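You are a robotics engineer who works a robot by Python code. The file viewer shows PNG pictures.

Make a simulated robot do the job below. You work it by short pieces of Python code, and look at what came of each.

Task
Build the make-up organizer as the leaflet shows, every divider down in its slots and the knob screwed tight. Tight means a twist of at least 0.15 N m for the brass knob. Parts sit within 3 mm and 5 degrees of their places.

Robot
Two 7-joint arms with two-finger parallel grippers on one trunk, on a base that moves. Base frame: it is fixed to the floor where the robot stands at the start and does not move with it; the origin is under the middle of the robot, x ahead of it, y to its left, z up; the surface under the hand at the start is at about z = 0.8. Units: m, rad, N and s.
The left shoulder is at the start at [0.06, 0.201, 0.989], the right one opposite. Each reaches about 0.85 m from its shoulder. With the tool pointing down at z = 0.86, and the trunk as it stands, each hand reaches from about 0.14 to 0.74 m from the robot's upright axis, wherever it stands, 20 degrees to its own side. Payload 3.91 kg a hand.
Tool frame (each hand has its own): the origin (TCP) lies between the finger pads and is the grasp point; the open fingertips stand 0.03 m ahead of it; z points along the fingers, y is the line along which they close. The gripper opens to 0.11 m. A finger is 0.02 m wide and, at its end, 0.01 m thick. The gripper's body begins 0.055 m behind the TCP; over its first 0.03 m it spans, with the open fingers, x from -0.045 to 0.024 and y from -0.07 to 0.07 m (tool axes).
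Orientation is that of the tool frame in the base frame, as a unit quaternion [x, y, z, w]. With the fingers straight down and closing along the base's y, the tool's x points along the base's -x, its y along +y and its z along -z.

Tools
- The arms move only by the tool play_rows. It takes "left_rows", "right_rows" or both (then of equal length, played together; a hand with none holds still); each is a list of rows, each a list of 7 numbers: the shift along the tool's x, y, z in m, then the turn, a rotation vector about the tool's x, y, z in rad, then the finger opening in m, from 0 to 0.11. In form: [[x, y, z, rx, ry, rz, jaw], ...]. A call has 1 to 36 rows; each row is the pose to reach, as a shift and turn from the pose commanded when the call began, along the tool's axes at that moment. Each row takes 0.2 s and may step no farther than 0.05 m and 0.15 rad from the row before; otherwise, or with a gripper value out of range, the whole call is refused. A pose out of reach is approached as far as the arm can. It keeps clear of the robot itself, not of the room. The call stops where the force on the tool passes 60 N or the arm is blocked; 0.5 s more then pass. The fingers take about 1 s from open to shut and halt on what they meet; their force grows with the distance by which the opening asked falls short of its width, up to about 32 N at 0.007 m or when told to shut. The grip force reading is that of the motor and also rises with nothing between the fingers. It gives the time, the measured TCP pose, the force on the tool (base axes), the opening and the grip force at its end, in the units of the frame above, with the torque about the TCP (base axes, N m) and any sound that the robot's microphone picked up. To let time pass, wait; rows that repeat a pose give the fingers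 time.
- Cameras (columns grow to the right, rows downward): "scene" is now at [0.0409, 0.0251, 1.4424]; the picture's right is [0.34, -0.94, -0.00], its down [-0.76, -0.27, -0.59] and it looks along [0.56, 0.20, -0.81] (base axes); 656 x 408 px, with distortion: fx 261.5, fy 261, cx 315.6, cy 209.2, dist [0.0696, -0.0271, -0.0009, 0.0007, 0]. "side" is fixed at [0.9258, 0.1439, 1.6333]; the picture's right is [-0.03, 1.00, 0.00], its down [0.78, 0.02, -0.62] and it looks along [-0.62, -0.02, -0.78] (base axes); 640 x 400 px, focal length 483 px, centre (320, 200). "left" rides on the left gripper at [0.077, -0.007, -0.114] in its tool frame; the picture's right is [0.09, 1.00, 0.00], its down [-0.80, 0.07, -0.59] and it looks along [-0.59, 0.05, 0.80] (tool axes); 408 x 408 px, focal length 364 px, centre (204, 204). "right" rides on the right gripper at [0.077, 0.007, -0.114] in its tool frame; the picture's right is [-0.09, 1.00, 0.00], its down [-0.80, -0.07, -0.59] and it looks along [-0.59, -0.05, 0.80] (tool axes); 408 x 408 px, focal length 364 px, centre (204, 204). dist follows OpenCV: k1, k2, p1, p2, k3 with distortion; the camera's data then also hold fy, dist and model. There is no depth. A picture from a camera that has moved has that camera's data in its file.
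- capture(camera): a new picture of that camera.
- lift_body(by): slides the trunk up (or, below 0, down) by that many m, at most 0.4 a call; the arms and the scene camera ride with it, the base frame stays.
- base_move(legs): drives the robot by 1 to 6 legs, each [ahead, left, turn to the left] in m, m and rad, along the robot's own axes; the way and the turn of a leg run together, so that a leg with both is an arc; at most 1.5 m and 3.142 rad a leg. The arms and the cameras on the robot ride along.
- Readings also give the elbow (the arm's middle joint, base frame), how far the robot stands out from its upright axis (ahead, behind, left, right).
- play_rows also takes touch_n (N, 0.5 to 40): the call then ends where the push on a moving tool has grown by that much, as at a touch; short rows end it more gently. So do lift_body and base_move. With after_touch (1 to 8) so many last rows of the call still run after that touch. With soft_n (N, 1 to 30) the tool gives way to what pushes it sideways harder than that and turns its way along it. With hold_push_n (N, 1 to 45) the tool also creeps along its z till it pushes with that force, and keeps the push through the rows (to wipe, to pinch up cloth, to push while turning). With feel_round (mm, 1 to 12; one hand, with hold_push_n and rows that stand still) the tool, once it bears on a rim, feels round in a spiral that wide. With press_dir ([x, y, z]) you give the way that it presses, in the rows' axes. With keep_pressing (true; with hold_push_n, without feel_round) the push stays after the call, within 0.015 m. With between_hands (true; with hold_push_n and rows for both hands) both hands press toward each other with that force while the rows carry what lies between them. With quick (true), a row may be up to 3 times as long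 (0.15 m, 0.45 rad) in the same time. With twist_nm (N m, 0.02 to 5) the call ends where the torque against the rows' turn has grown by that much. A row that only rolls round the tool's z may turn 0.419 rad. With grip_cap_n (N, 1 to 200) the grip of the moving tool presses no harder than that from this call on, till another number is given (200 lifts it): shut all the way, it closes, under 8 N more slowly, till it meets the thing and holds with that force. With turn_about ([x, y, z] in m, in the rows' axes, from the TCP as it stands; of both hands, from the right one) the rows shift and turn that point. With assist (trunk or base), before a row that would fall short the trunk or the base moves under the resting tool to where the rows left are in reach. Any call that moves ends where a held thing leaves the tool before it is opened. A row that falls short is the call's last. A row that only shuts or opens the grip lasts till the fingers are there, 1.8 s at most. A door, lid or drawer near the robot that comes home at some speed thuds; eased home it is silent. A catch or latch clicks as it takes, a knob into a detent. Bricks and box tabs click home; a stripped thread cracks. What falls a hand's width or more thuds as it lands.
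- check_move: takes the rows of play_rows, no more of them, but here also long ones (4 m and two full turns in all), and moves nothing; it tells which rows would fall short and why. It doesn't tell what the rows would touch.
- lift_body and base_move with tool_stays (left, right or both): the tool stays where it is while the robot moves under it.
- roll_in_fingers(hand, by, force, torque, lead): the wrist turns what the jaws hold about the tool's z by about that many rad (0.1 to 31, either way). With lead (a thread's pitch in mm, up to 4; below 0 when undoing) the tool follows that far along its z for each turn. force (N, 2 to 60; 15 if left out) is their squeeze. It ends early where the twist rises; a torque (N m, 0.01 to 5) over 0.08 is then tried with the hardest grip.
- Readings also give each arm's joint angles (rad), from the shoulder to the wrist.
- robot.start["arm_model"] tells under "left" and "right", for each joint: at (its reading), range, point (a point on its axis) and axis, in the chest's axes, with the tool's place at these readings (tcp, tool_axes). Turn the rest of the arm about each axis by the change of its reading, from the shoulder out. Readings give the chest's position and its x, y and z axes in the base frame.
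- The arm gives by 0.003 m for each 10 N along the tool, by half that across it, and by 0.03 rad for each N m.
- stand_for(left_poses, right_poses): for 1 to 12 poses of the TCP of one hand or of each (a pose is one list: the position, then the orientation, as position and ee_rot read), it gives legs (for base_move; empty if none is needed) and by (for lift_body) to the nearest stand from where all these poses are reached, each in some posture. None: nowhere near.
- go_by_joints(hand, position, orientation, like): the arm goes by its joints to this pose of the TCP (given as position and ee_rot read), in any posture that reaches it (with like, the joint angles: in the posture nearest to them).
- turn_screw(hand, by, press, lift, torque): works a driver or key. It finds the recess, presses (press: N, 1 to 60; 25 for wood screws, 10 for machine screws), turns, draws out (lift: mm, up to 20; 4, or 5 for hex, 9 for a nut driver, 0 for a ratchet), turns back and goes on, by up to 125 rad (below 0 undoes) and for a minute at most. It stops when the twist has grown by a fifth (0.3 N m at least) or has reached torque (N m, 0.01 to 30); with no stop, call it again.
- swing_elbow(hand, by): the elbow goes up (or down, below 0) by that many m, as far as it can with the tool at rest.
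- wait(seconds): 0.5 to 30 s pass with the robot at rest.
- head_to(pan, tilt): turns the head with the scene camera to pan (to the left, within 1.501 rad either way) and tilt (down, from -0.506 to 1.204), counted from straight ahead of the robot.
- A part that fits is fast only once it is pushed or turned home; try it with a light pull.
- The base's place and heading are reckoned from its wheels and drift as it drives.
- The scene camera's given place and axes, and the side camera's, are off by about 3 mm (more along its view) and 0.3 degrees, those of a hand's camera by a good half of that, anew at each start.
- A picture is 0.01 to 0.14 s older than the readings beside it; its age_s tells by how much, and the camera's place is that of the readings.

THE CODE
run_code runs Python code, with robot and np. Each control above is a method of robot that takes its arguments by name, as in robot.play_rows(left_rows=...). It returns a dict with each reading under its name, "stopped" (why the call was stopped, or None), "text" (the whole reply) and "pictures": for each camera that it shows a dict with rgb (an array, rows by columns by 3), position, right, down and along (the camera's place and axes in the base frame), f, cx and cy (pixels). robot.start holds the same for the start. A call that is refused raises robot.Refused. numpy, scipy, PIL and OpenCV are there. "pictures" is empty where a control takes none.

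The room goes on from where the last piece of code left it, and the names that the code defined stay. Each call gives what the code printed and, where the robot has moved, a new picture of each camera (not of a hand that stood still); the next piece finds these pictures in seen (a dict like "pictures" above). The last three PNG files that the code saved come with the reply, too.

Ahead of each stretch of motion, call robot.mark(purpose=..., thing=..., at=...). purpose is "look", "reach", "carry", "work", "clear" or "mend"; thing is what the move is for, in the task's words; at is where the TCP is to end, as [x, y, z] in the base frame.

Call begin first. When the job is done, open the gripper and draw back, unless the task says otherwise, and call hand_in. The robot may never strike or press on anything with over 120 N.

Request:
begin()

```text
The code runs in /workdir/runs/start0.
time: 0.0
left_position: [0.3686, 0.2522, 1.1006]
left_ee_rot: [0.0, 1.0, 0.0, -0.001]
left_wrist_force: [-0.2, -0.2, 0.6]
left_torque: [0.0, -0.02, -0.02]
left_opening: 0.1099
left_finger_force: 0.1
left_joint angles: [-0.15, 0.003, 0.047, 1.637, -0.344, 1.573, 0.209]
left_elbow: [0.0603, 0.3172, 1.305]
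right_position: [0.3676, -0.0859, 1.0614]
right_ee_rot: [0.0, 1.0, -0.001, -0.001]
right_wrist_force: [-0.7, 0.2, -0.8]
right_torque: [-0.01, -0.03, -0.01]
right_opening: 0.1102
right_finger_force: 0.1
right_joint angles: [-0.511, 0.225, 0.091, 1.7, -0.311, 1.429, 0.679]
right_elbow: [0.1254, -0.2805, 1.3125]
trunk travel left (down, up): [-0.433, 0.157]
robot x, y, heading: [0.0002, -0.0006, -0.003]
stands out: [0.42, 0.287, 0.385, 0.352]
chest position: [0.0009, 0.0008, 0.9887]
chest axes: [[1.0, 0.0, -0.0012], [0.0, 1.0, -0.0003], [0.0012, 0.0003, 1.0]]
head pan, tilt: [0.342, 0.939]
at 0 s; pictures: scene, right, left, side
```

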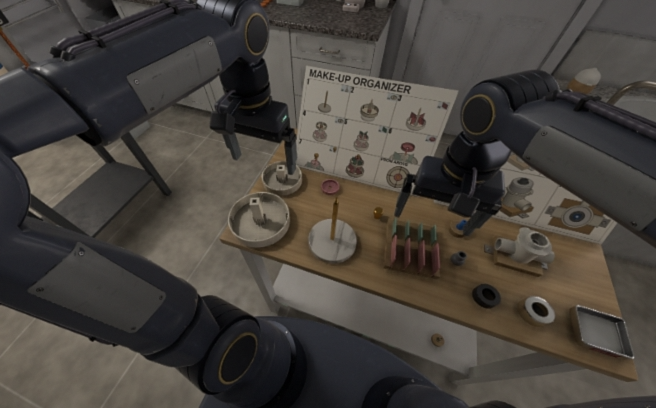

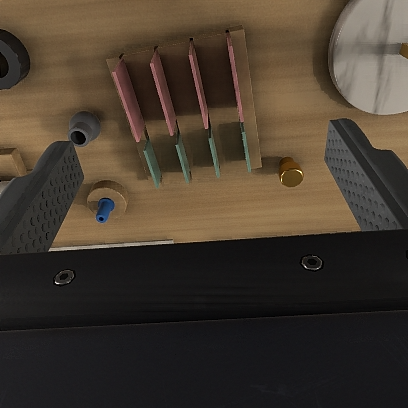

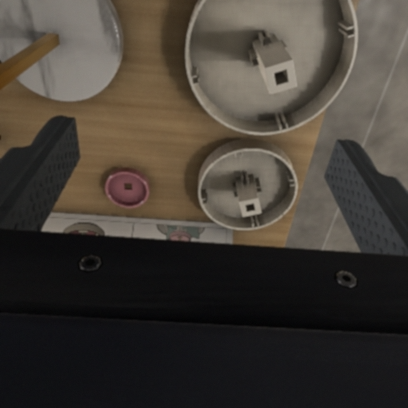

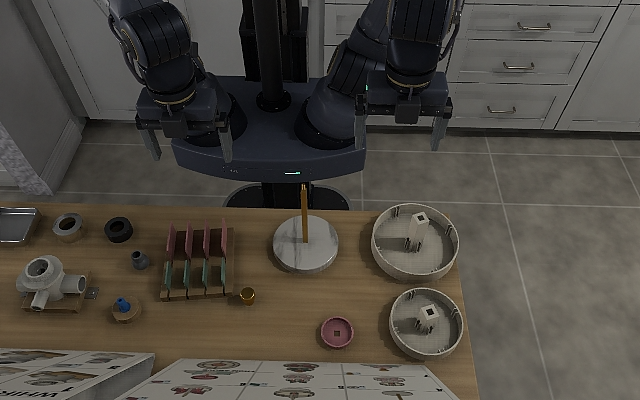

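```python
from PIL import Image
import cv2, os
print(robot.start.keys())
P=robot.start['pictures']
for k,v in P.items(): print(k,{a:b for a,b in v.items() if a!='rgb'})
def crop(p,box,s,name):
    im=p['rgb'] if isinstance(p,dict) else p
    x0,y0,x1,y1=box
    c=Image.fromarray(im[y0:y1,x0:x1]).resize(((x1-x0)*s,(y1-y0)*s),Image.BICUBIC)
    c.save(name)
crop(P['scene'],(285,55,465,205),6,'a.png')
crop(P['side'],(140,170,480,400),4,'b.png')
crop(P['left'],(0,0,408,260),3,'c.png')
print(robot.start['arm_model'])
```

```text
dict_keys(['stopped', 'text', 'time', 'left_position', 'left_ee_rot', 'left_wrist_force', 'left_torque', 'left_opening', 'left_finger_force', 'left_joint angles', 'left_elbow', 'right_position', 'right_ee_rot', 'right_wrist_force', 'right_torque', 'right_opening', 'right_finger_force', 'right_joint angles', 'right_elbow', 'trunk travel left (down, up)', 'robot x, y, heading', 'stands out', 'chest position', 'chest axes', 'head pan, tilt', 'pictures', 'arm_model'])
scene {'position': array([0.0409, 0.0251, 1.4424]), 'right': array([ 3.354e-01, -9.421e-01, -1.000e-04]), 'down': array([-0.7605, -0.2707, -0.5902]), 'along': array([ 0.556 ,  0.198 , -0.8072]), 'f': 261.5, 'cx': 315.6, 'cy': 209.2, 'fy': 261.0, 'dist': array([ 0.0696, -0.0271, -0.0009,  0.0007,  0.    ]), 'model': 'radial', 'age_s': 0.049}
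right {'position': array([ 0.2906, -0.0798,  1.175 ]), 'right': array([ 0.0868,  0.9962, -0.0024]), 'down': array([ 0.8029, -0.0684,  0.5921]), 'along': array([ 0.5898, -0.0534, -0.8058]), 'f': 363.8, 'cx': 204.0, 'cy': 204.0, 'age_s': 0.041}
left {'position': array([0.2912, 0.2453, 1.2156]), 'right': array([-8.780e-02,  9.961e-01,  4.000e-04]), 'down': array([0.8016, 0.0705, 0.5937]), 'along': array([ 0.5914,  0.0525, -0.8046]), 'f': 363.8, 'cx': 204.0, 'cy': 204.0, 'age_s': 0.029}
side {'position': array([0.9258, 0.1439, 1.6333]), 'right': array([-0.0292,  0.9996,  0.    ]), 'down': array([ 0.7843,  0.0229, -0.62  ]), 'along': array([-0.6197, -0.0181, -0.7846]), 'f': 483.0, 'cx': 320.0, 'cy': 200.0, 'age_s': 0.05}
{'left': {'at': [-0.15097, 0.00332, 0.0473, 1.63764, -0.34313, 1.57237, 0.21014], 'range': [[-2.25147, 2.25147], [-1.46608, 2.05949], [-2.56563, 2.56563], [0.03491, 2.6529], [-2.86234, 2.86234], [-2.00713, 2.00713], [-3.00197, 3.00197]], 'point': [[0.059, 0.1459, -0.1508], [0.0588, 0.2011, 0.0004], [0.059, 0.2358, 0.0956], [0.0595, 0.3167, 0.318], [0.1572, 0.2959, 0.3182], [0.3647, 0.2516, 0.3188], [0.3648, 0.2517, 0.2488]], 'axis': [[-0.0011, 0.3426, 0.9395], [0.1507, 0.9288, -0.3385], [-0.0022, -0.3421, -0.9397], [0.1973, 0.921, -0.3358], [-0.978, 0.2085, -0.0026], [0.2085, 0.978, 0.0006], [-0.0012, -0.0004, 1.0]], 'slides': [False, False, False, False, False, False, False], 'tcp': [0.3649, 0.2517, 0.1138], 'tool_axes': [[-1.0, 0.0, -0.0012], [0.0, 1.0, 0.0004], [0.0012, 0.0004, -1.0]]}, 'right': {'at': [-0.51138, 0.22462, 0.09058, 1.69978, -0.3098, 1.42942, 0.67823], 'range': [[-2.25147, 2.25147], [-1.46608, 2.05949], [-2.56563, 2.56563], [0.03491, 2.6529], [-2.86234, 2.86234], [-2.00713, 2.00713], [-3.00197, 3.00197]], 'point': [[0.059, -0.1465, -0.1509],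 [0.0588, -0.2017, 0.0002], [0.0784, -0.2253, 0.0969], [0.1241, -0.2802, 0.3224], [0.2011, -0.2182, 0.3085], [0.3646, -0.0864, 0.2789], [0.3647, -0.0864, 0.2089]], 'axis': [[0.0011, 0.3432, -0.9393], [-0.4897, 0.8191, 0.2987], [0.1931, -0.2322, 0.9533], [-0.5646, 0.7683, 0.3015], [0.771, 0.6213, -0.1397], [-0.6276, 0.7786, -0.0004], [0.0012, 0.0005, -1.0]], 'slides': [False, False, False, False, False, False, False], 'tcp': [0.3649, -0.0863, 0.0739], 'tool_axes': [[-1.0, -0.0002, -0.0012], [-0.0002, 1.0, 0.0005], [0.0012, 0.0005, -1.0]]}}
at 0 s; pictures: a.png, b.png, c.png
```

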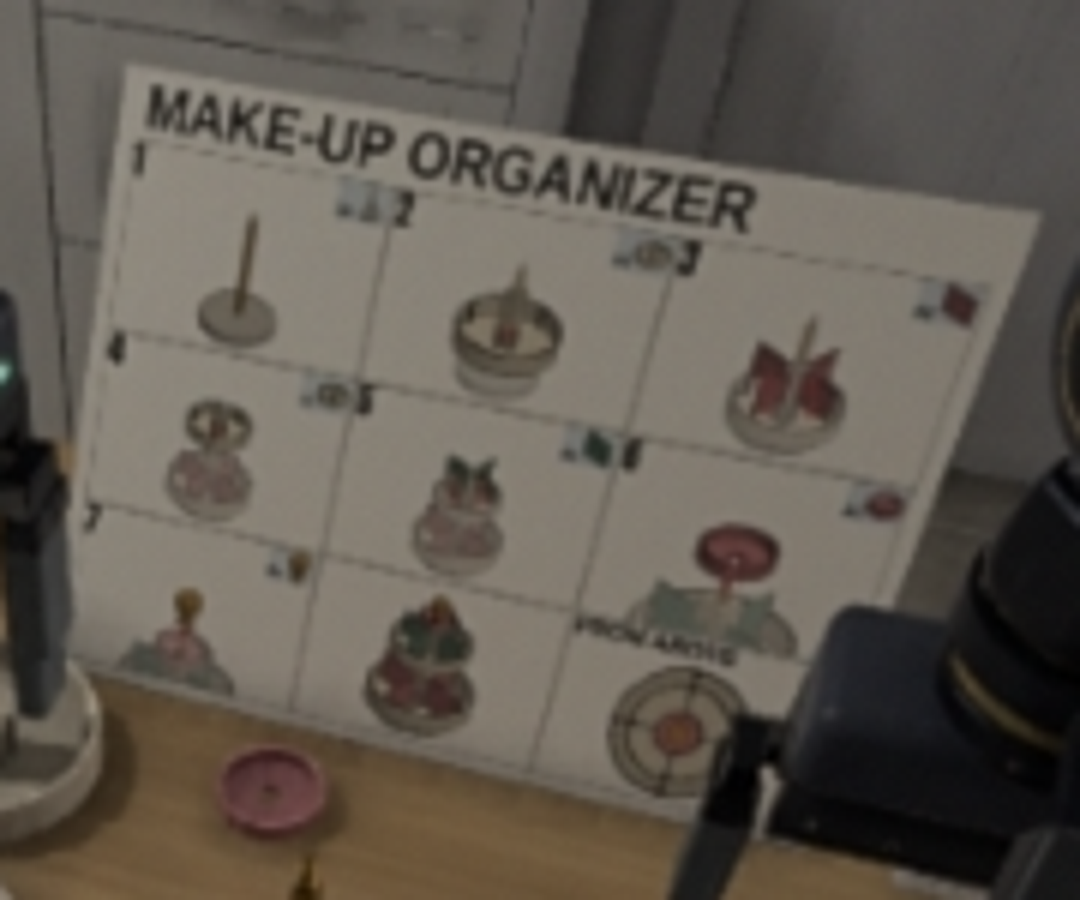

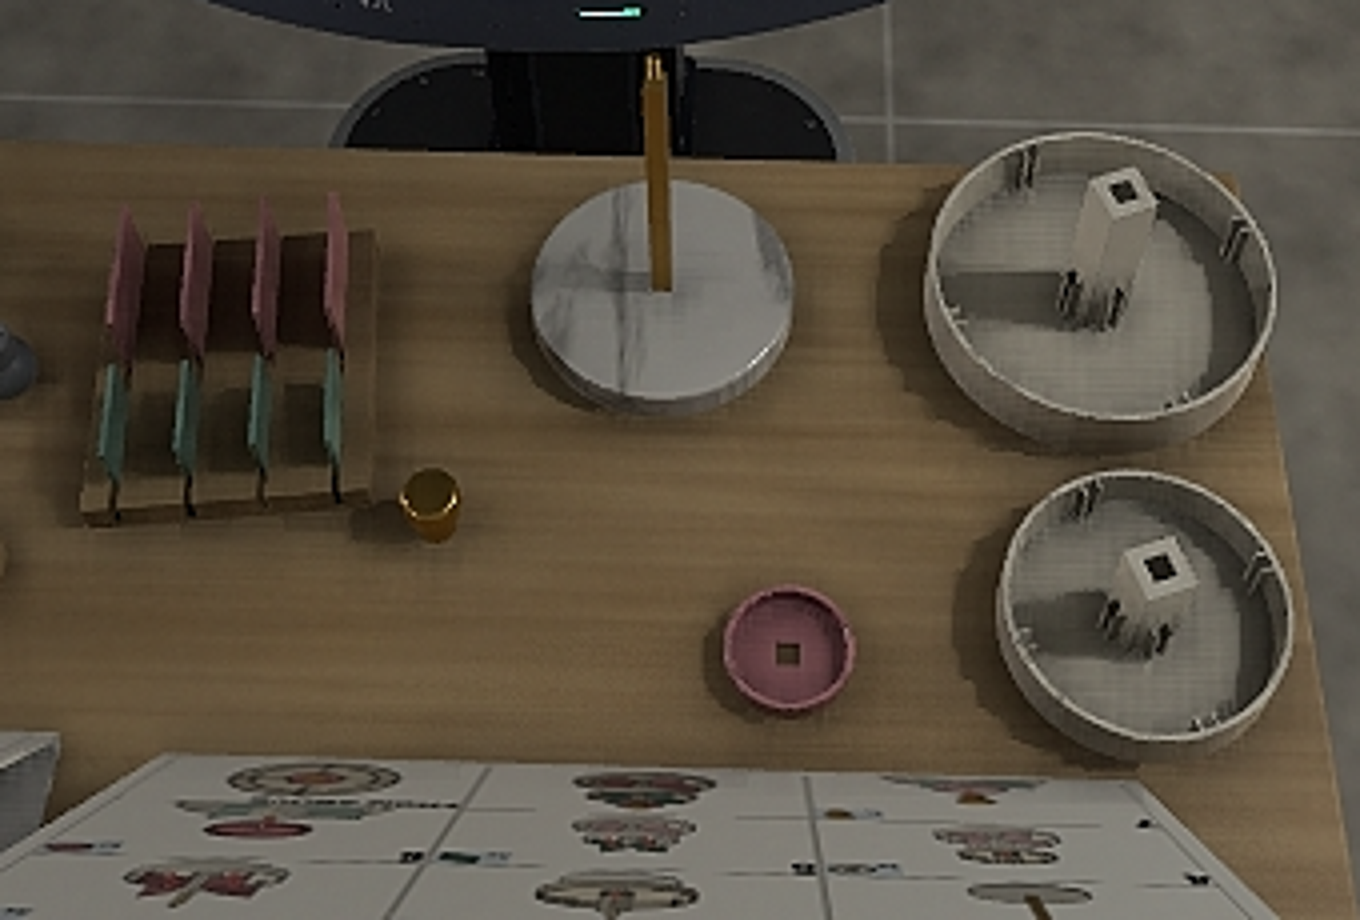

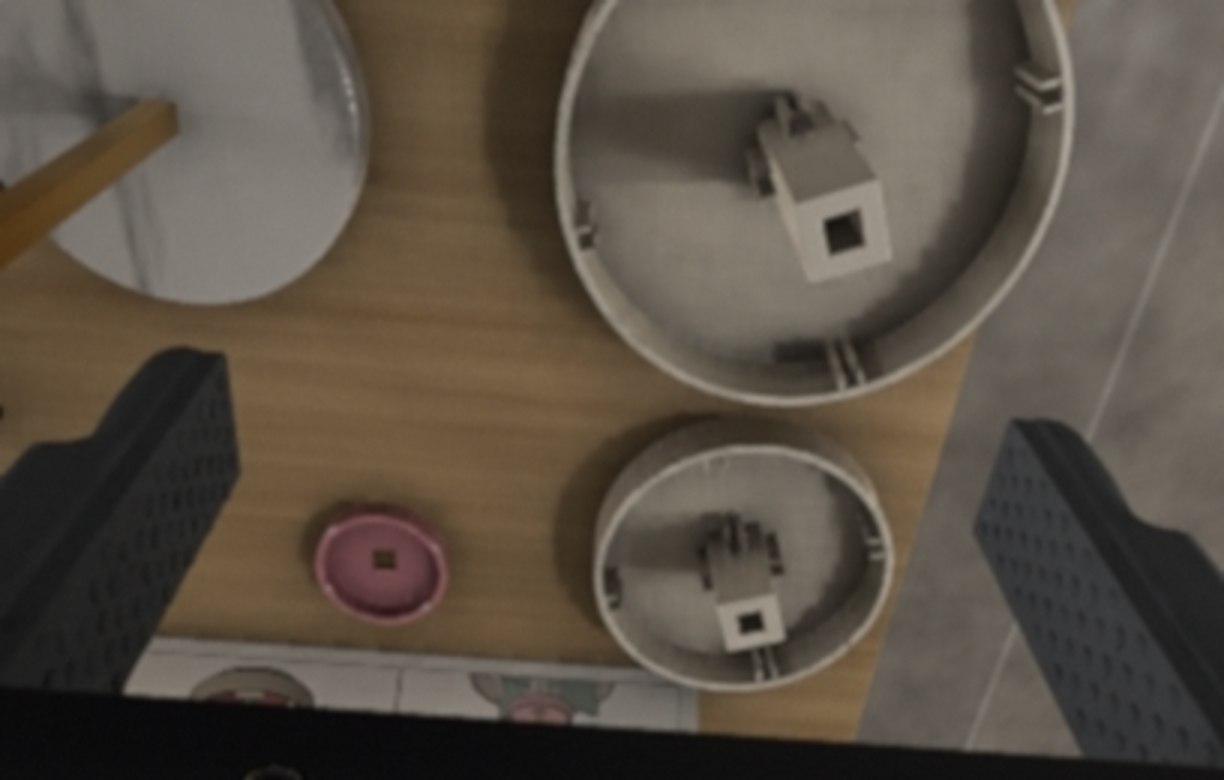

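```python
def cap(cam,n=1):
    ims=[]
    for i in range(n):
        r=robot.capture(camera=cam); p=r['pictures'][cam]; ims.append(p['rgb'].astype(np.float32))
    p=dict(p); p['rgbf']=np.mean(ims,0); p['rgb']=np.clip(p['rgbf']+0.5,0,255).astype(np.uint8)
    p['read']={k:v for k,v in r.items() if k not in('pictures','text')}
    return p
S0={c:cap(c,6) for c in ['scene','side','left','right']}
print(S0['scene']['read'])
def crop(p,box,s,name,gain=1.0,gamma=1.0):
    im=p['rgb'] if isinstance(p,dict) else p
    x0,y0,x1,y1=box
    a=np.clip(255*((im[y0:y1,x0:x1]/255.)**gamma)*gain,0,255).astype(np.uint8)
    c=Image.fromarray(a).resize(((x1-x0)*s,(y1-y0)*s),Image.LANCZOS)
    c.save(name)
crop(S0['scene'],(290,70,460,200),7,'a.png',1.6)
crop(S0['scene'],(215,150,455,290),5,'b.png',1.5)
crop(S0['right'],(80,0,408,220),4,'c.png',1.5)
```

```text
{'stopped': None, 'taken': ''}
at 0 s; pictures: a.png, b.png, c.png
```

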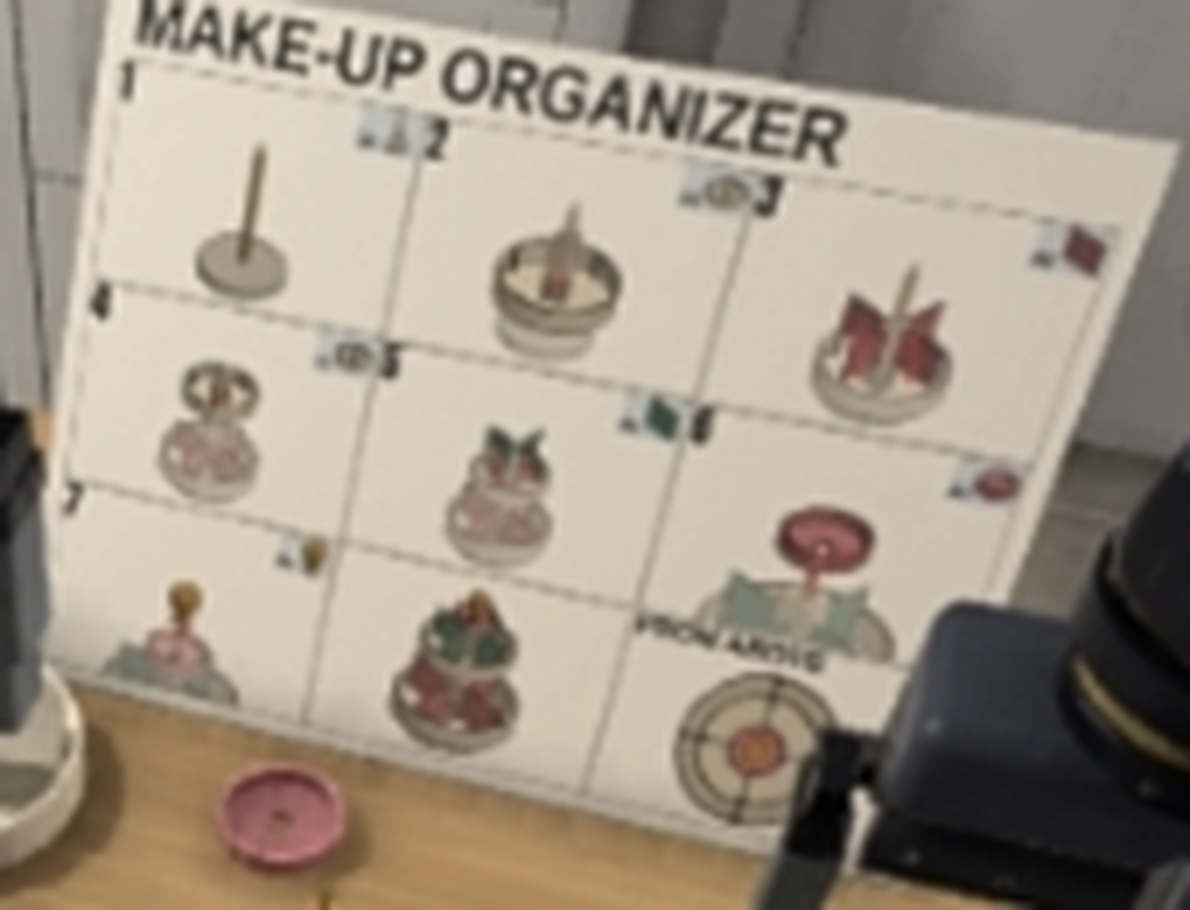

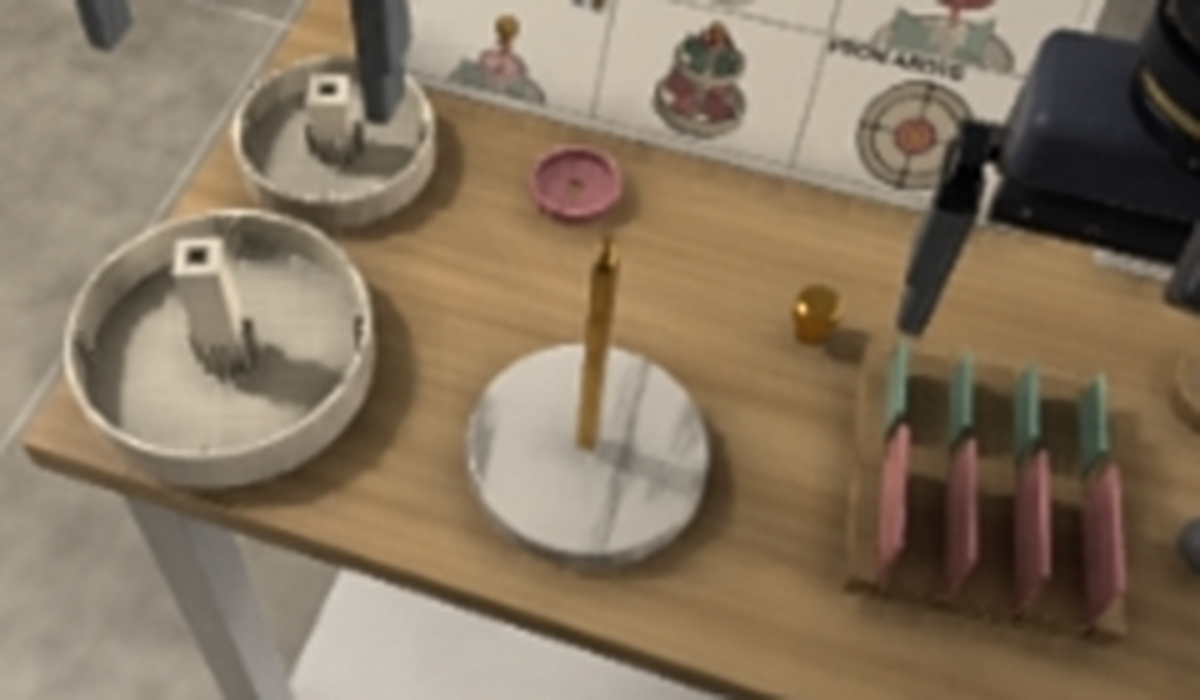

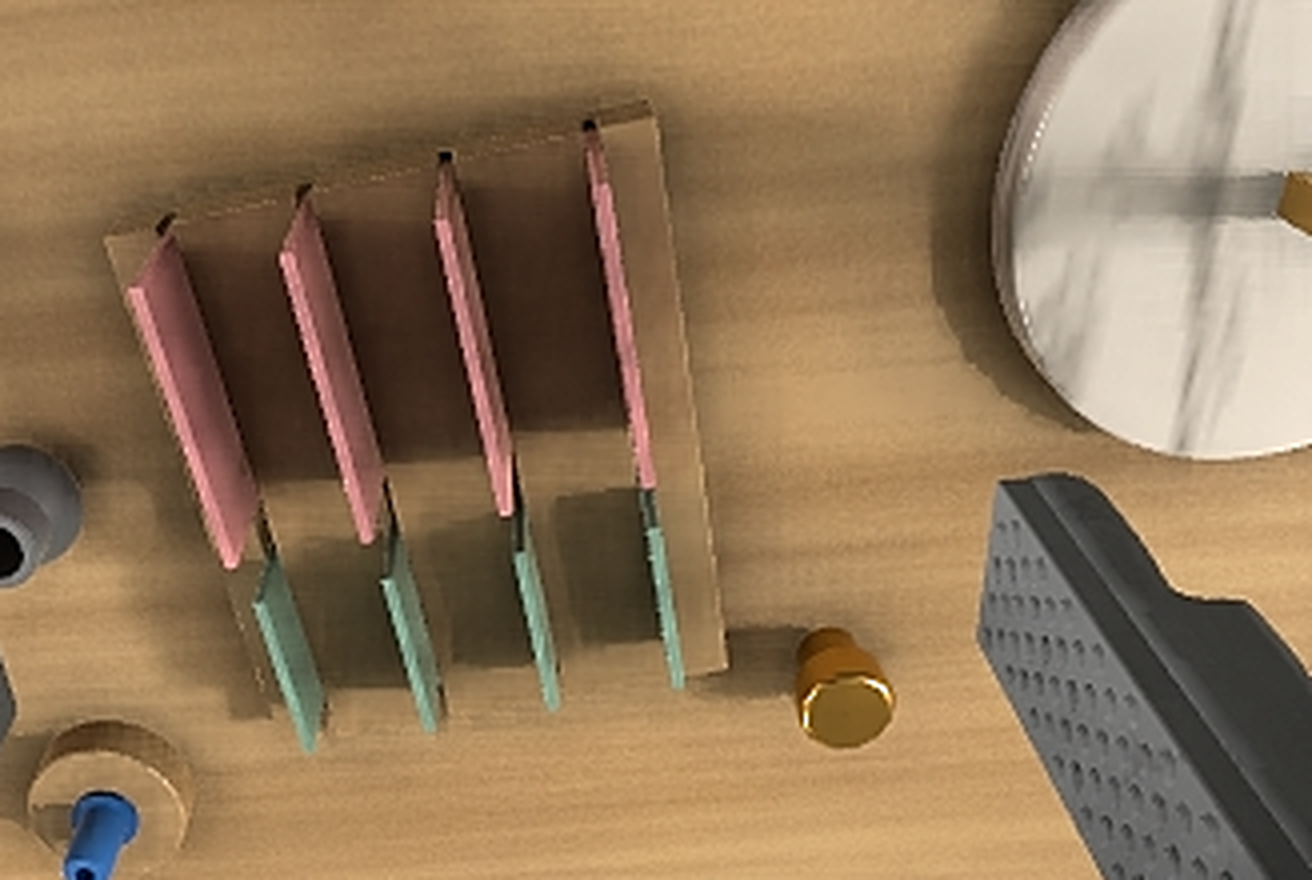

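```python
from scipy.spatial.transform import Rotation as Rot
from scipy.optimize import least_squares
from PIL import ImageDraw
def camR(p):
    R=np.array([p['right'],p['down'],p['along']],float)
    U,_,Vt=np.linalg.svd(R); return U@Vt
def proj(p,X):
    X=np.atleast_2d(np.array(X,float)); c=(X-p['position'])@camR(p).T
    x=c[:,0]/c[:,2]; y=c[:,1]/c[:,2]
    if 'dist' in p:
        k1,k2,p1,p2,k3=p['dist']; r2=x*x+y*y; d=1+k1*r2+k2*r2**2+k3*r2**3
        x,y=x*d+2*p1*x*y+p2*(r2+2*x*x), y*d+p1*(r2+2*y*y)+2*p2*x*y
    return np.stack([p['f']*x+p['cx'],p.get('fy',p['f'])*y+p['cy']],1)
def ray(p,uv):
    u,v=uv
    x=(u-p['cx'])/p['f']; y=(v-p['cy'])/p.get('fy',p['f'])
    if 'dist' in p:
        K=np.array([[p['f'],0,p['cx']],[0,p['fy'],p['cy']],[0,0,1]])
        x,y=cv2.undistortPoints(np.array([[[u,v]]],float),K,np.array(p['dist']))[0,0]
    d=camR(p).T@np.array([x,y,1.]); return np.array(p['position'],float),d/np.linalg.norm(d)
def onz(p,uv,z):
    o,d=ray(p,uv); return o+d*(z-o[2])/d[2]
def tri(obs):
    A=np.zeros((3,3));b=np.zeros(3)
    for p,uv in obs:
        o,d=ray(p,uv); M=np.eye(3)-np.outer(d,d); A+=M;b+=M@o
    X=np.linalg.solve(A,b)
    X=least_squares(lambda X:np.concatenate([proj(p,X)[0]-uv for p,uv in obs]),X).x
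    return X,[np.round(proj(p,X)[0]-uv,2) for p,uv in obs]
# zoom with pixel grid ticks (continuous coords: pixel i spans i..i+1)
def zoom(p,box,s,name=None,gain=1.4,gamma=1.0,lines=(),pts=(),step=10):
    im=p['rgb']; x0,y0,x1,y1=box
    a=np.clip(255*((im[y0:y1,x0:x1]/255.)**gamma)*gain,0,255).astype(np.uint8)
    c=Image.fromarray(a).resize(((x1-x0)*s,(y1-y0)*s),Image.BICUBIC)
    d=ImageDraw.Draw(c)
    for x in range(-(-x0//step)*step,x1,step):
        d.line([((x-x0)*s,0),((x-x0)*s,8)],fill=(255,255,0)); d.text(((x-x0)*s+2,8),str(x),fill=(255,255,0))
    for y in range(-(-y0//step)*step,y1,step):
        d.line([(0,(y-y0)*s),(8,(y-y0)*s)],fill=(255,255,0)); d.text((10,(y-y0)*s-4),str(y),fill=(255,255,0))
    for L in lines:
        col=(0,255,255)
        if isinstance(L,tuple): L,col=L
        uv=(proj(p,L)-[x0,y0])*s
        d.line([tuple(q) for q in uv],fill=col,width=1)
    for X in pts:
        u,v=(proj(p,X)[0]-[x0,y0])*s
        d.line([(u-4,v),(u+4,v)],fill=(255,0,0)); d.line([(u,v-4),(u,v+4)],fill=(255,0,0))
    if name: c.save(name)
    return c
zoom(S0['left'],(175,0,370,240),5,'a.png')
zoom(S0['side'],(365,195,470,370),7,'b.png')
zoom(S0['scene'],(220,155,370,270),9,'c.png')
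```

```text
at 0 s; pictures: a.png, b.png, c.png
```

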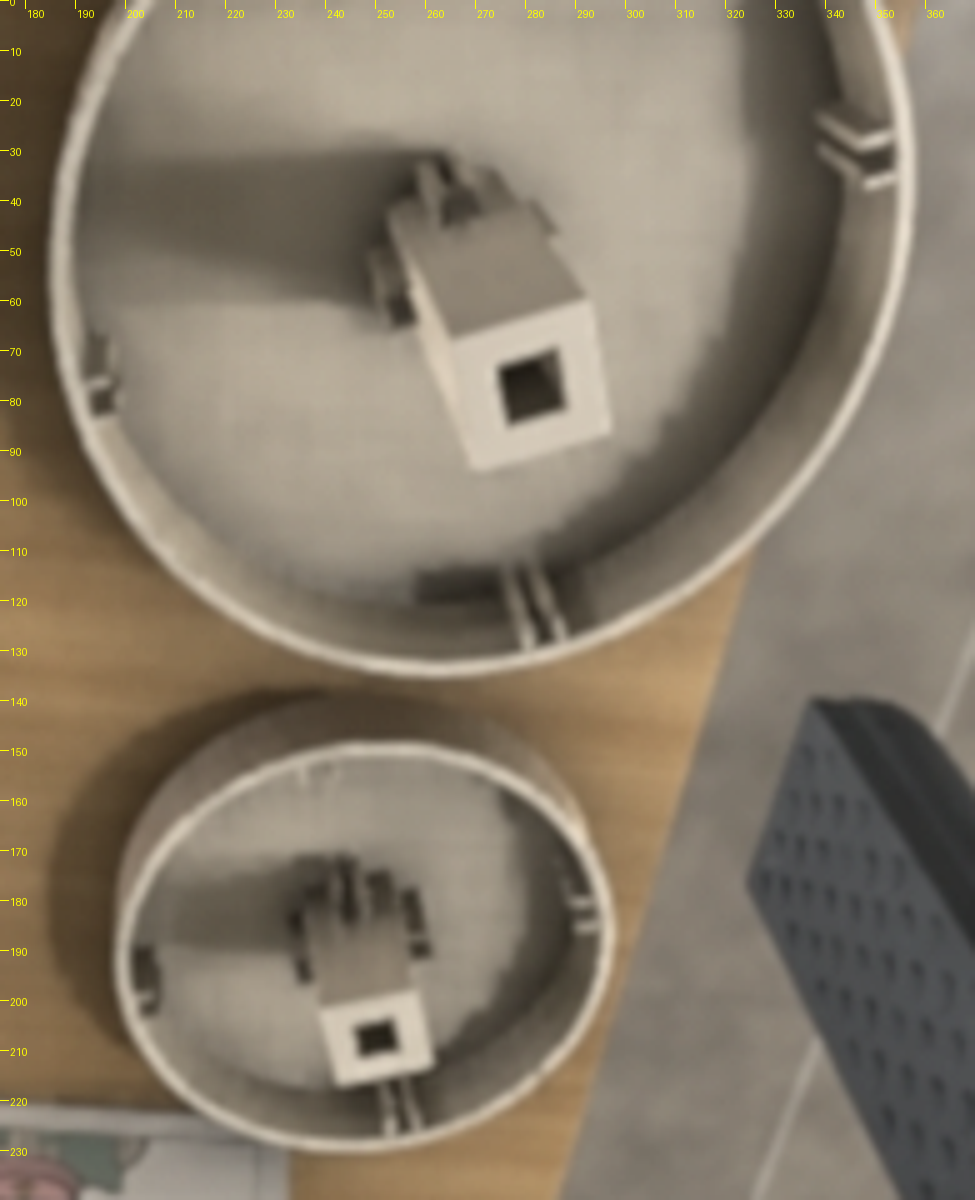

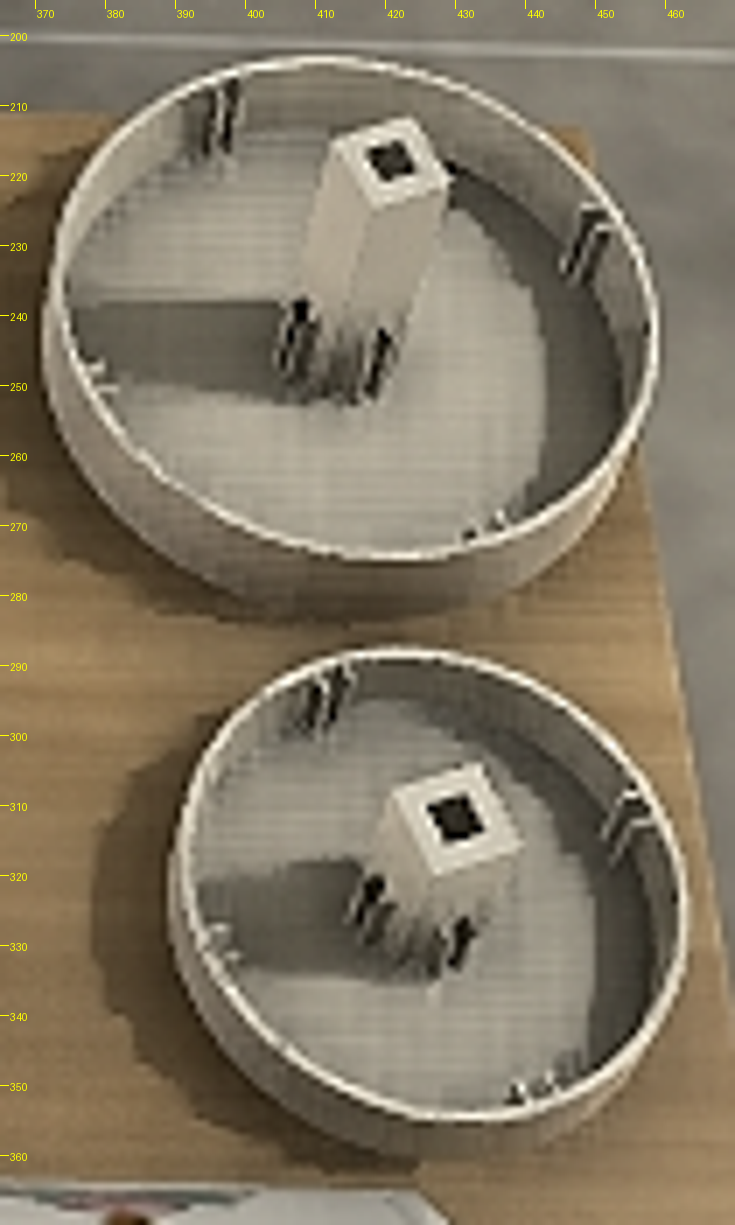

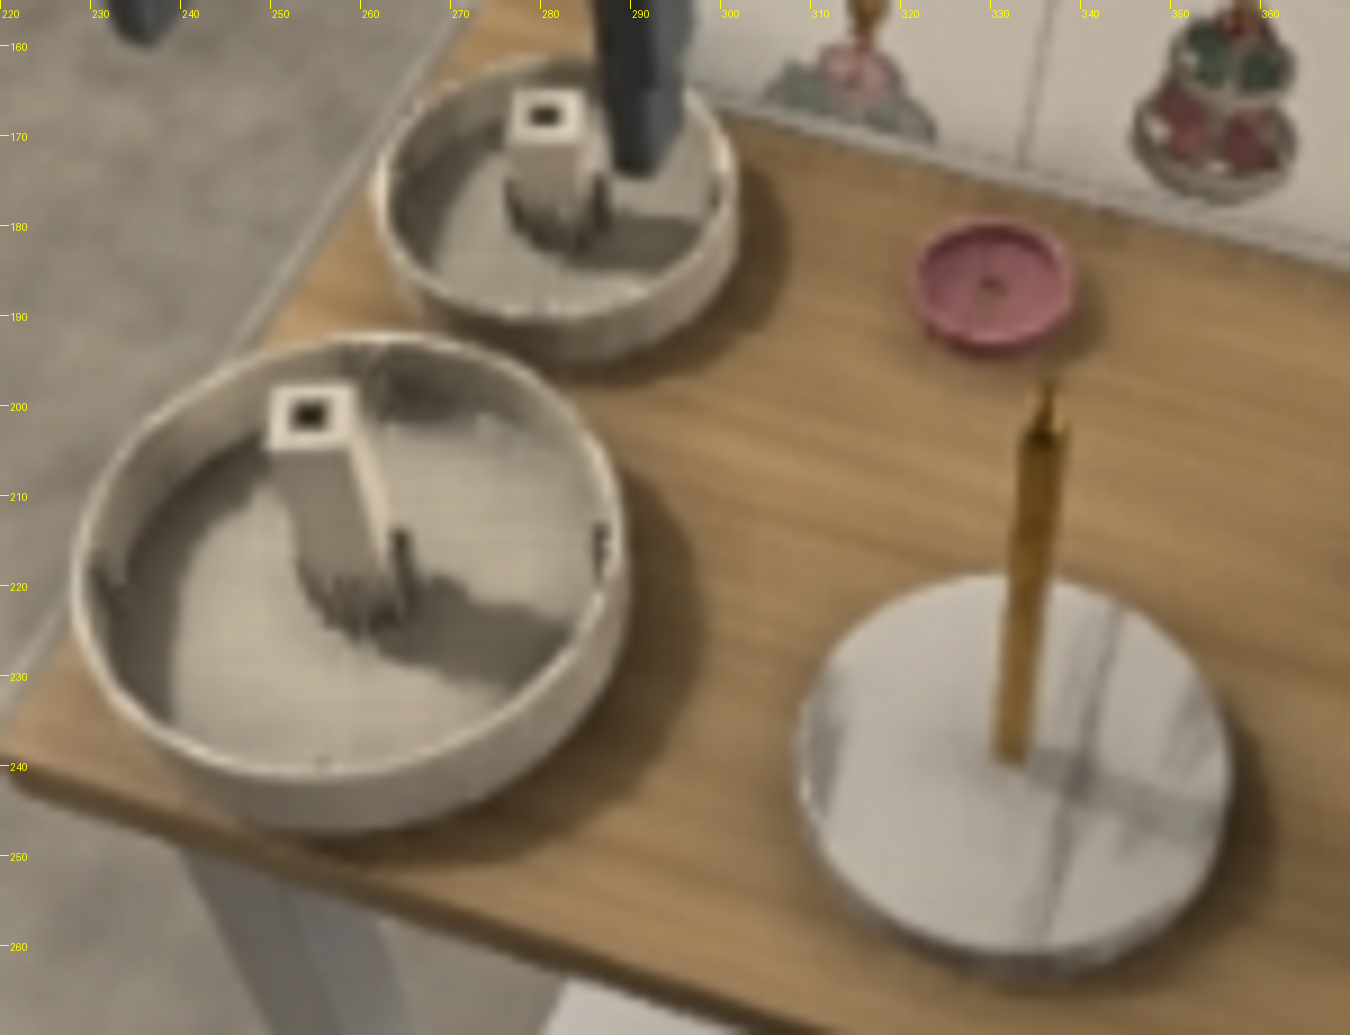

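```python
L,Sd,Sc,Rr=S0['left'],S0['side'],S0['scene'],S0['right']
def zc(box,s,x,y): return (box[0]+x/s, box[1]+y/s)
bl=(175,0);bs=(365,195);bc=(220,155)
print('hub1',tri([(L,zc(bl,5,532,387)),(Sd,zc(bs,7,390,161)),(Sc,zc(bc,9,311,416))]))
print('hub2',tri([(L,zc(bl,5,377,1038)),(Sd,zc(bs,7,456,818)),(Sc,zc(bc,9,544,116))]))
print('dish',tri([(L,(384/3,559/3)),(Sd,(140+788/4,170+654/4)),(Sc,zc(bc,9,991,288))]))
zoom(Sd,(265,175,360,355),7,'a.png')
zoom(L,(0,0,160,215),6,'b.png')
zoom(Rr,(310,0,408,130),9,'c.png')
```

```text
hub1 (array([0.38325106, 0.31967959, 0.89933052]), [array([-0.79,  0.13]), array([ 1.07, -0.17]), array([-1.07,  0.5 ])])
hub2 (array([0.55432681, 0.32503128, 0.85856557]), [array([-0.7,  0.1]), array([ 0.89, -0.12]), array([-0.29,  0.55])])
dish (array([0.57485243, 0.16578716, 0.8028201 ]), [array([-0.53,  0.56]), array([0.86, 0.02]), array([-0.01,  1.49])])
at 0 s; pictures: a.png, b.png, c.png
```

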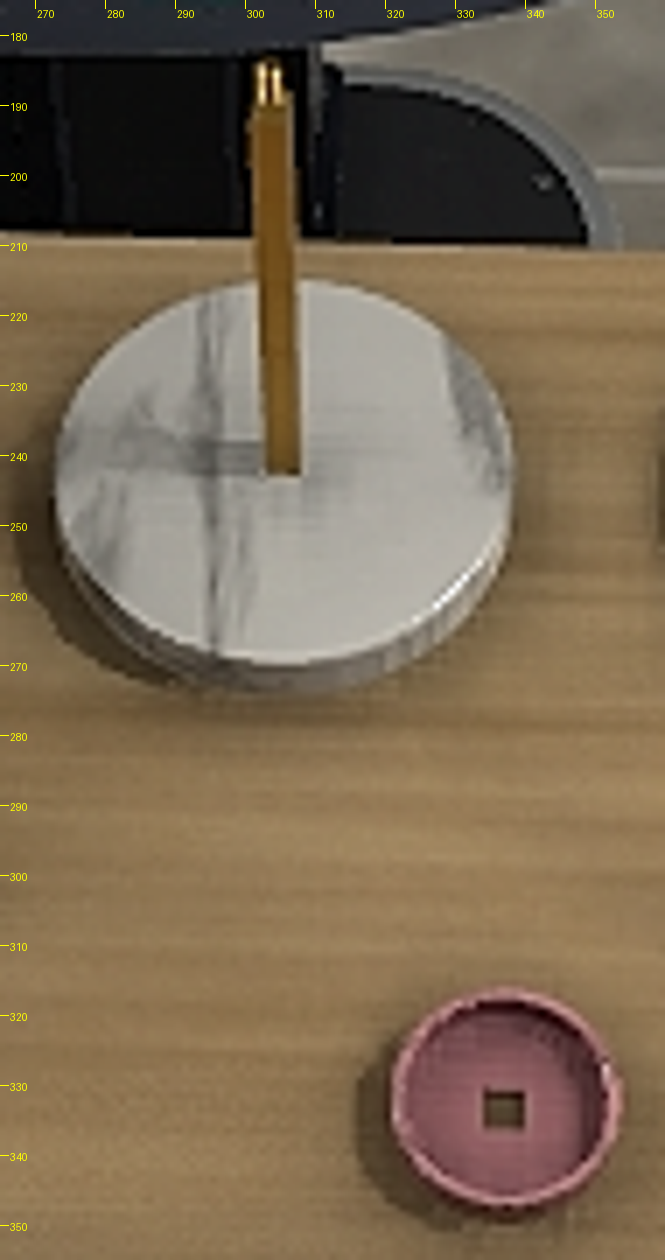

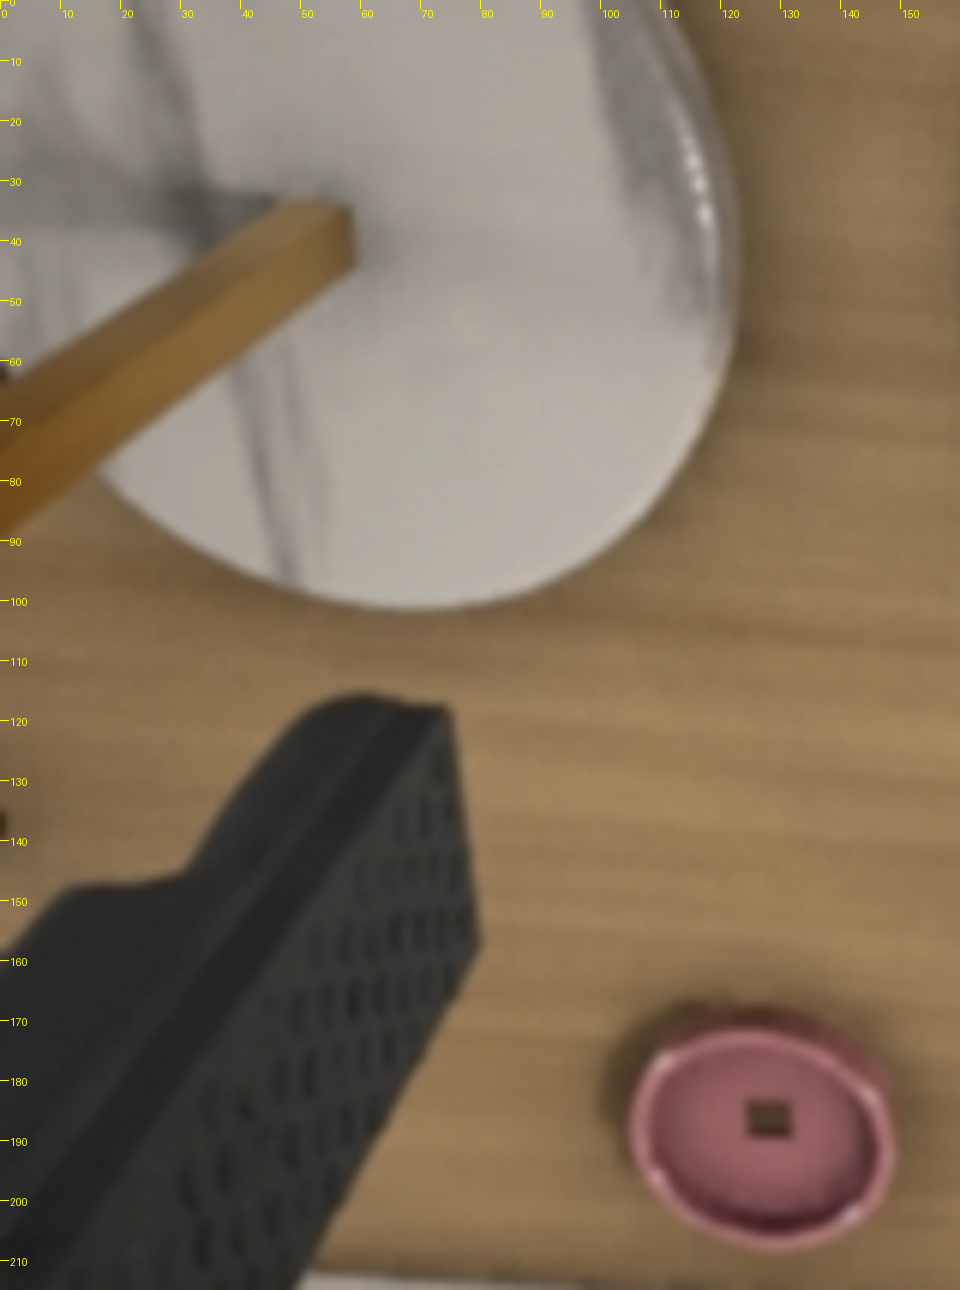

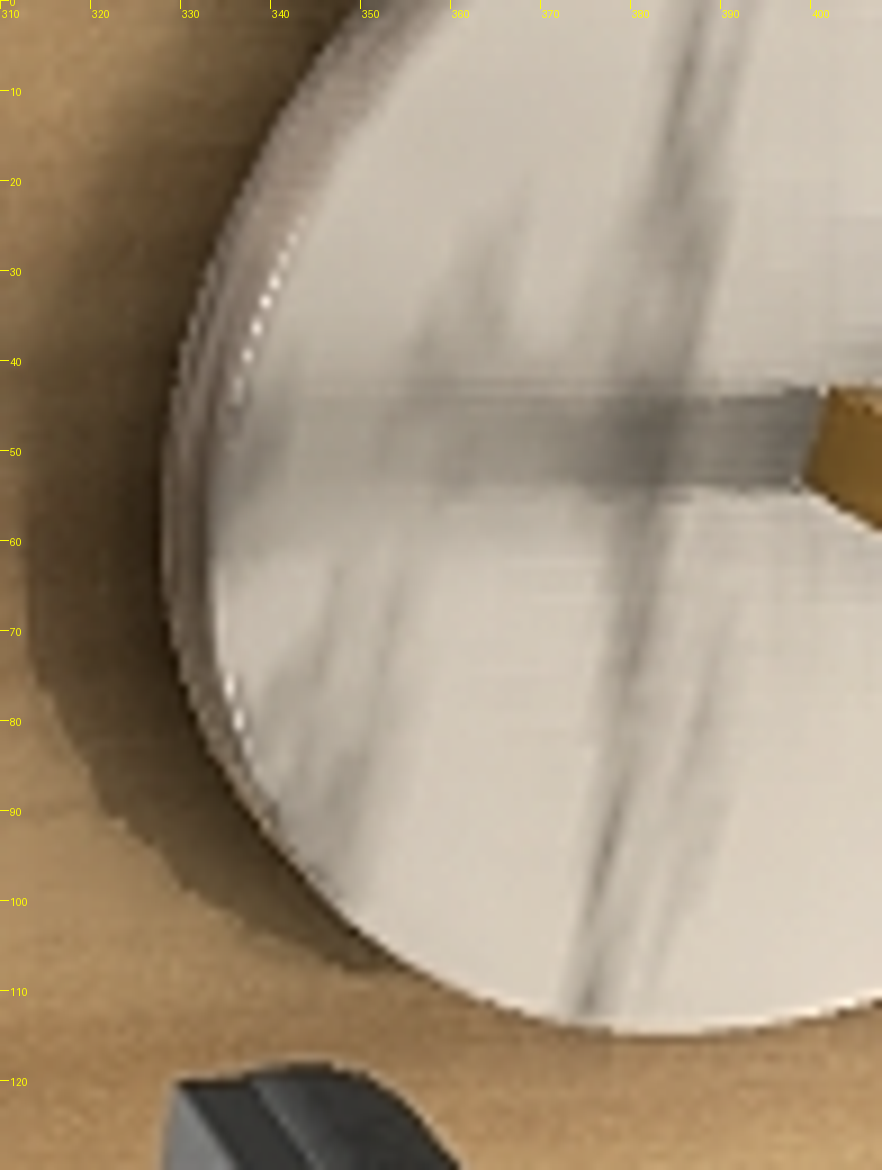

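```python
b=(265,175)
print('rod tip',tri([(Sd,zc(b,7,268,63)),(Sc,zc(bc,9,1047,383))]))
print('rod shoulder',tri([(Sd,zc(b,7,270,103)),(Sc,zc(bc,9,1043,435))]))
for z in (0.81,0.815,0.82):
    print(z,'L corners',[np.round(onz(L,(x/6,y/6),z),4) for x,y in [(285,201),(350,206),(358,263)]])
    print(z,'R corners',[np.round(onz(Rr,zc((310,0),9,x,y),z),4) for x,y in [(828,386),(803,484)]])
    print(z,'side corners',[np.round(onz(Sd,zc(b,7,x,y),z),4) for x,y in [(264,475),(301,475)]])
print('hub1 corners')
c1=[onz(L,zc(bl,5,x,y),0.899) for x,y in [(452,340),(592,298),(613,432),(476,473)]];print(np.round(c1,4))
h1=[onz(L,zc(bl,5,x,y),0.899) for x,y in [(497,366),(558,347),(568,409),(507,427)]];print(np.round(h1,4))
c2=[onz(L,zc(bl,5,x,y),0.859) for x,y in [(318,1009),(418,991),(436,1067),(337,1087)]];print(np.round(c2,4))
for c in(c1,h1,c2):
    print([ (round(np.linalg.norm(c[(i+1)%4]-c[i]),4), round(np.degrees(np.arctan2(*(c[(i+1)%4]-c[i])[[1,0]]))%90,1)) for i in range(4)])
zoom(Sd,(150,210,265,315),10,'a.png')
zoom(Rr,(95,15,315,200),6,'b.png')
zoom(Sc,(365,195,450,285),12,'c.png')
```

```text
rod tip (array([0.39075675, 0.10047014, 0.9993818 ]), [array([ 0.54, -0.07]), array([0.67, 0.13])])
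rod shoulder (array([0.38877241, 0.10011802, 0.9814943 ]), [array([ 0.38, -0.05]), array([0.47, 0.09])])
0.81 L corners [array([0.3861, 0.0921, 0.81  ]), array([0.386 , 0.1031, 0.81  ]), array([0.3952, 0.1031, 0.81  ])]
0.81 R corners [array([0.3866, 0.0974, 0.81  ]), array([0.3964, 0.097 , 0.81  ])]
0.81 side corners [array([0.3874, 0.0931, 0.81  ]), array([0.3871, 0.1038, 0.81  ])]
0.815 L corners [array([0.385, 0.094, 0.815]), array([0.3848, 0.1049, 0.815 ]), array([0.3939, 0.1049, 0.815 ])]
0.815 R corners [array([0.3853, 0.095 , 0.815 ]), array([0.3949, 0.0946, 0.815 ])]
0.815 side corners [array([0.3907, 0.0934, 0.815 ]), array([0.3904, 0.104 , 0.815 ])]
0.82 L corners [array([0.3838, 0.0959, 0.82  ]), array([0.3836, 0.1066, 0.82  ]), array([0.3926, 0.1066, 0.82  ])]
0.82 R corners [array([0.384 , 0.0925, 0.82  ]), array([0.3935, 0.0922, 0.82  ])]
0.82 side corners [array([0.3939, 0.0937, 0.82  ]), array([0.3936, 0.1043, 0.82  ])]
hub1 corners
[[0.3766 0.3052 0.899 ]
 [0.3678 0.3273 0.899 ]
 [0.3896 0.3362 0.899 ]
 [0.3989 0.3137 0.899 ]]
[[0.3802 0.3137 0.899 ]
 [0.3762 0.3234 0.899 ]
 [0.3863 0.3274 0.899 ]
 [0.3904 0.3175 0.899 ]]
[[0.5463 0.3101 0.859 ]
 [0.5389 0.3333 0.859 ]
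 [0.5614 0.3418 0.859 ]
 [0.5699 0.3183 0.859 ]]
[(np.float64(0.0237), np.float64(21.8)), (np.float64(0.0235), np.float64(22.2)), (np.float64(0.0243), np.float64(22.5)), (np.float64(0.0239), np.float64(21.0))]
[(np.float64(0.0105), np.float64(22.6)), (np.float64(0.011), np.float64(21.7)), (np.float64(0.0107), np.float64(22.1)), (np.float64(0.0109), np.float64(20.8))]
[(np.float64(0.0244), np.float64(17.7)), (np.float64(0.0241), np.float64(20.8)), (np.float64(0.025), np.float64(19.7)), (np.float64(0.0249), np.float64(19.3))]
at 0 s; pictures: a.png, b.png, c.png
```

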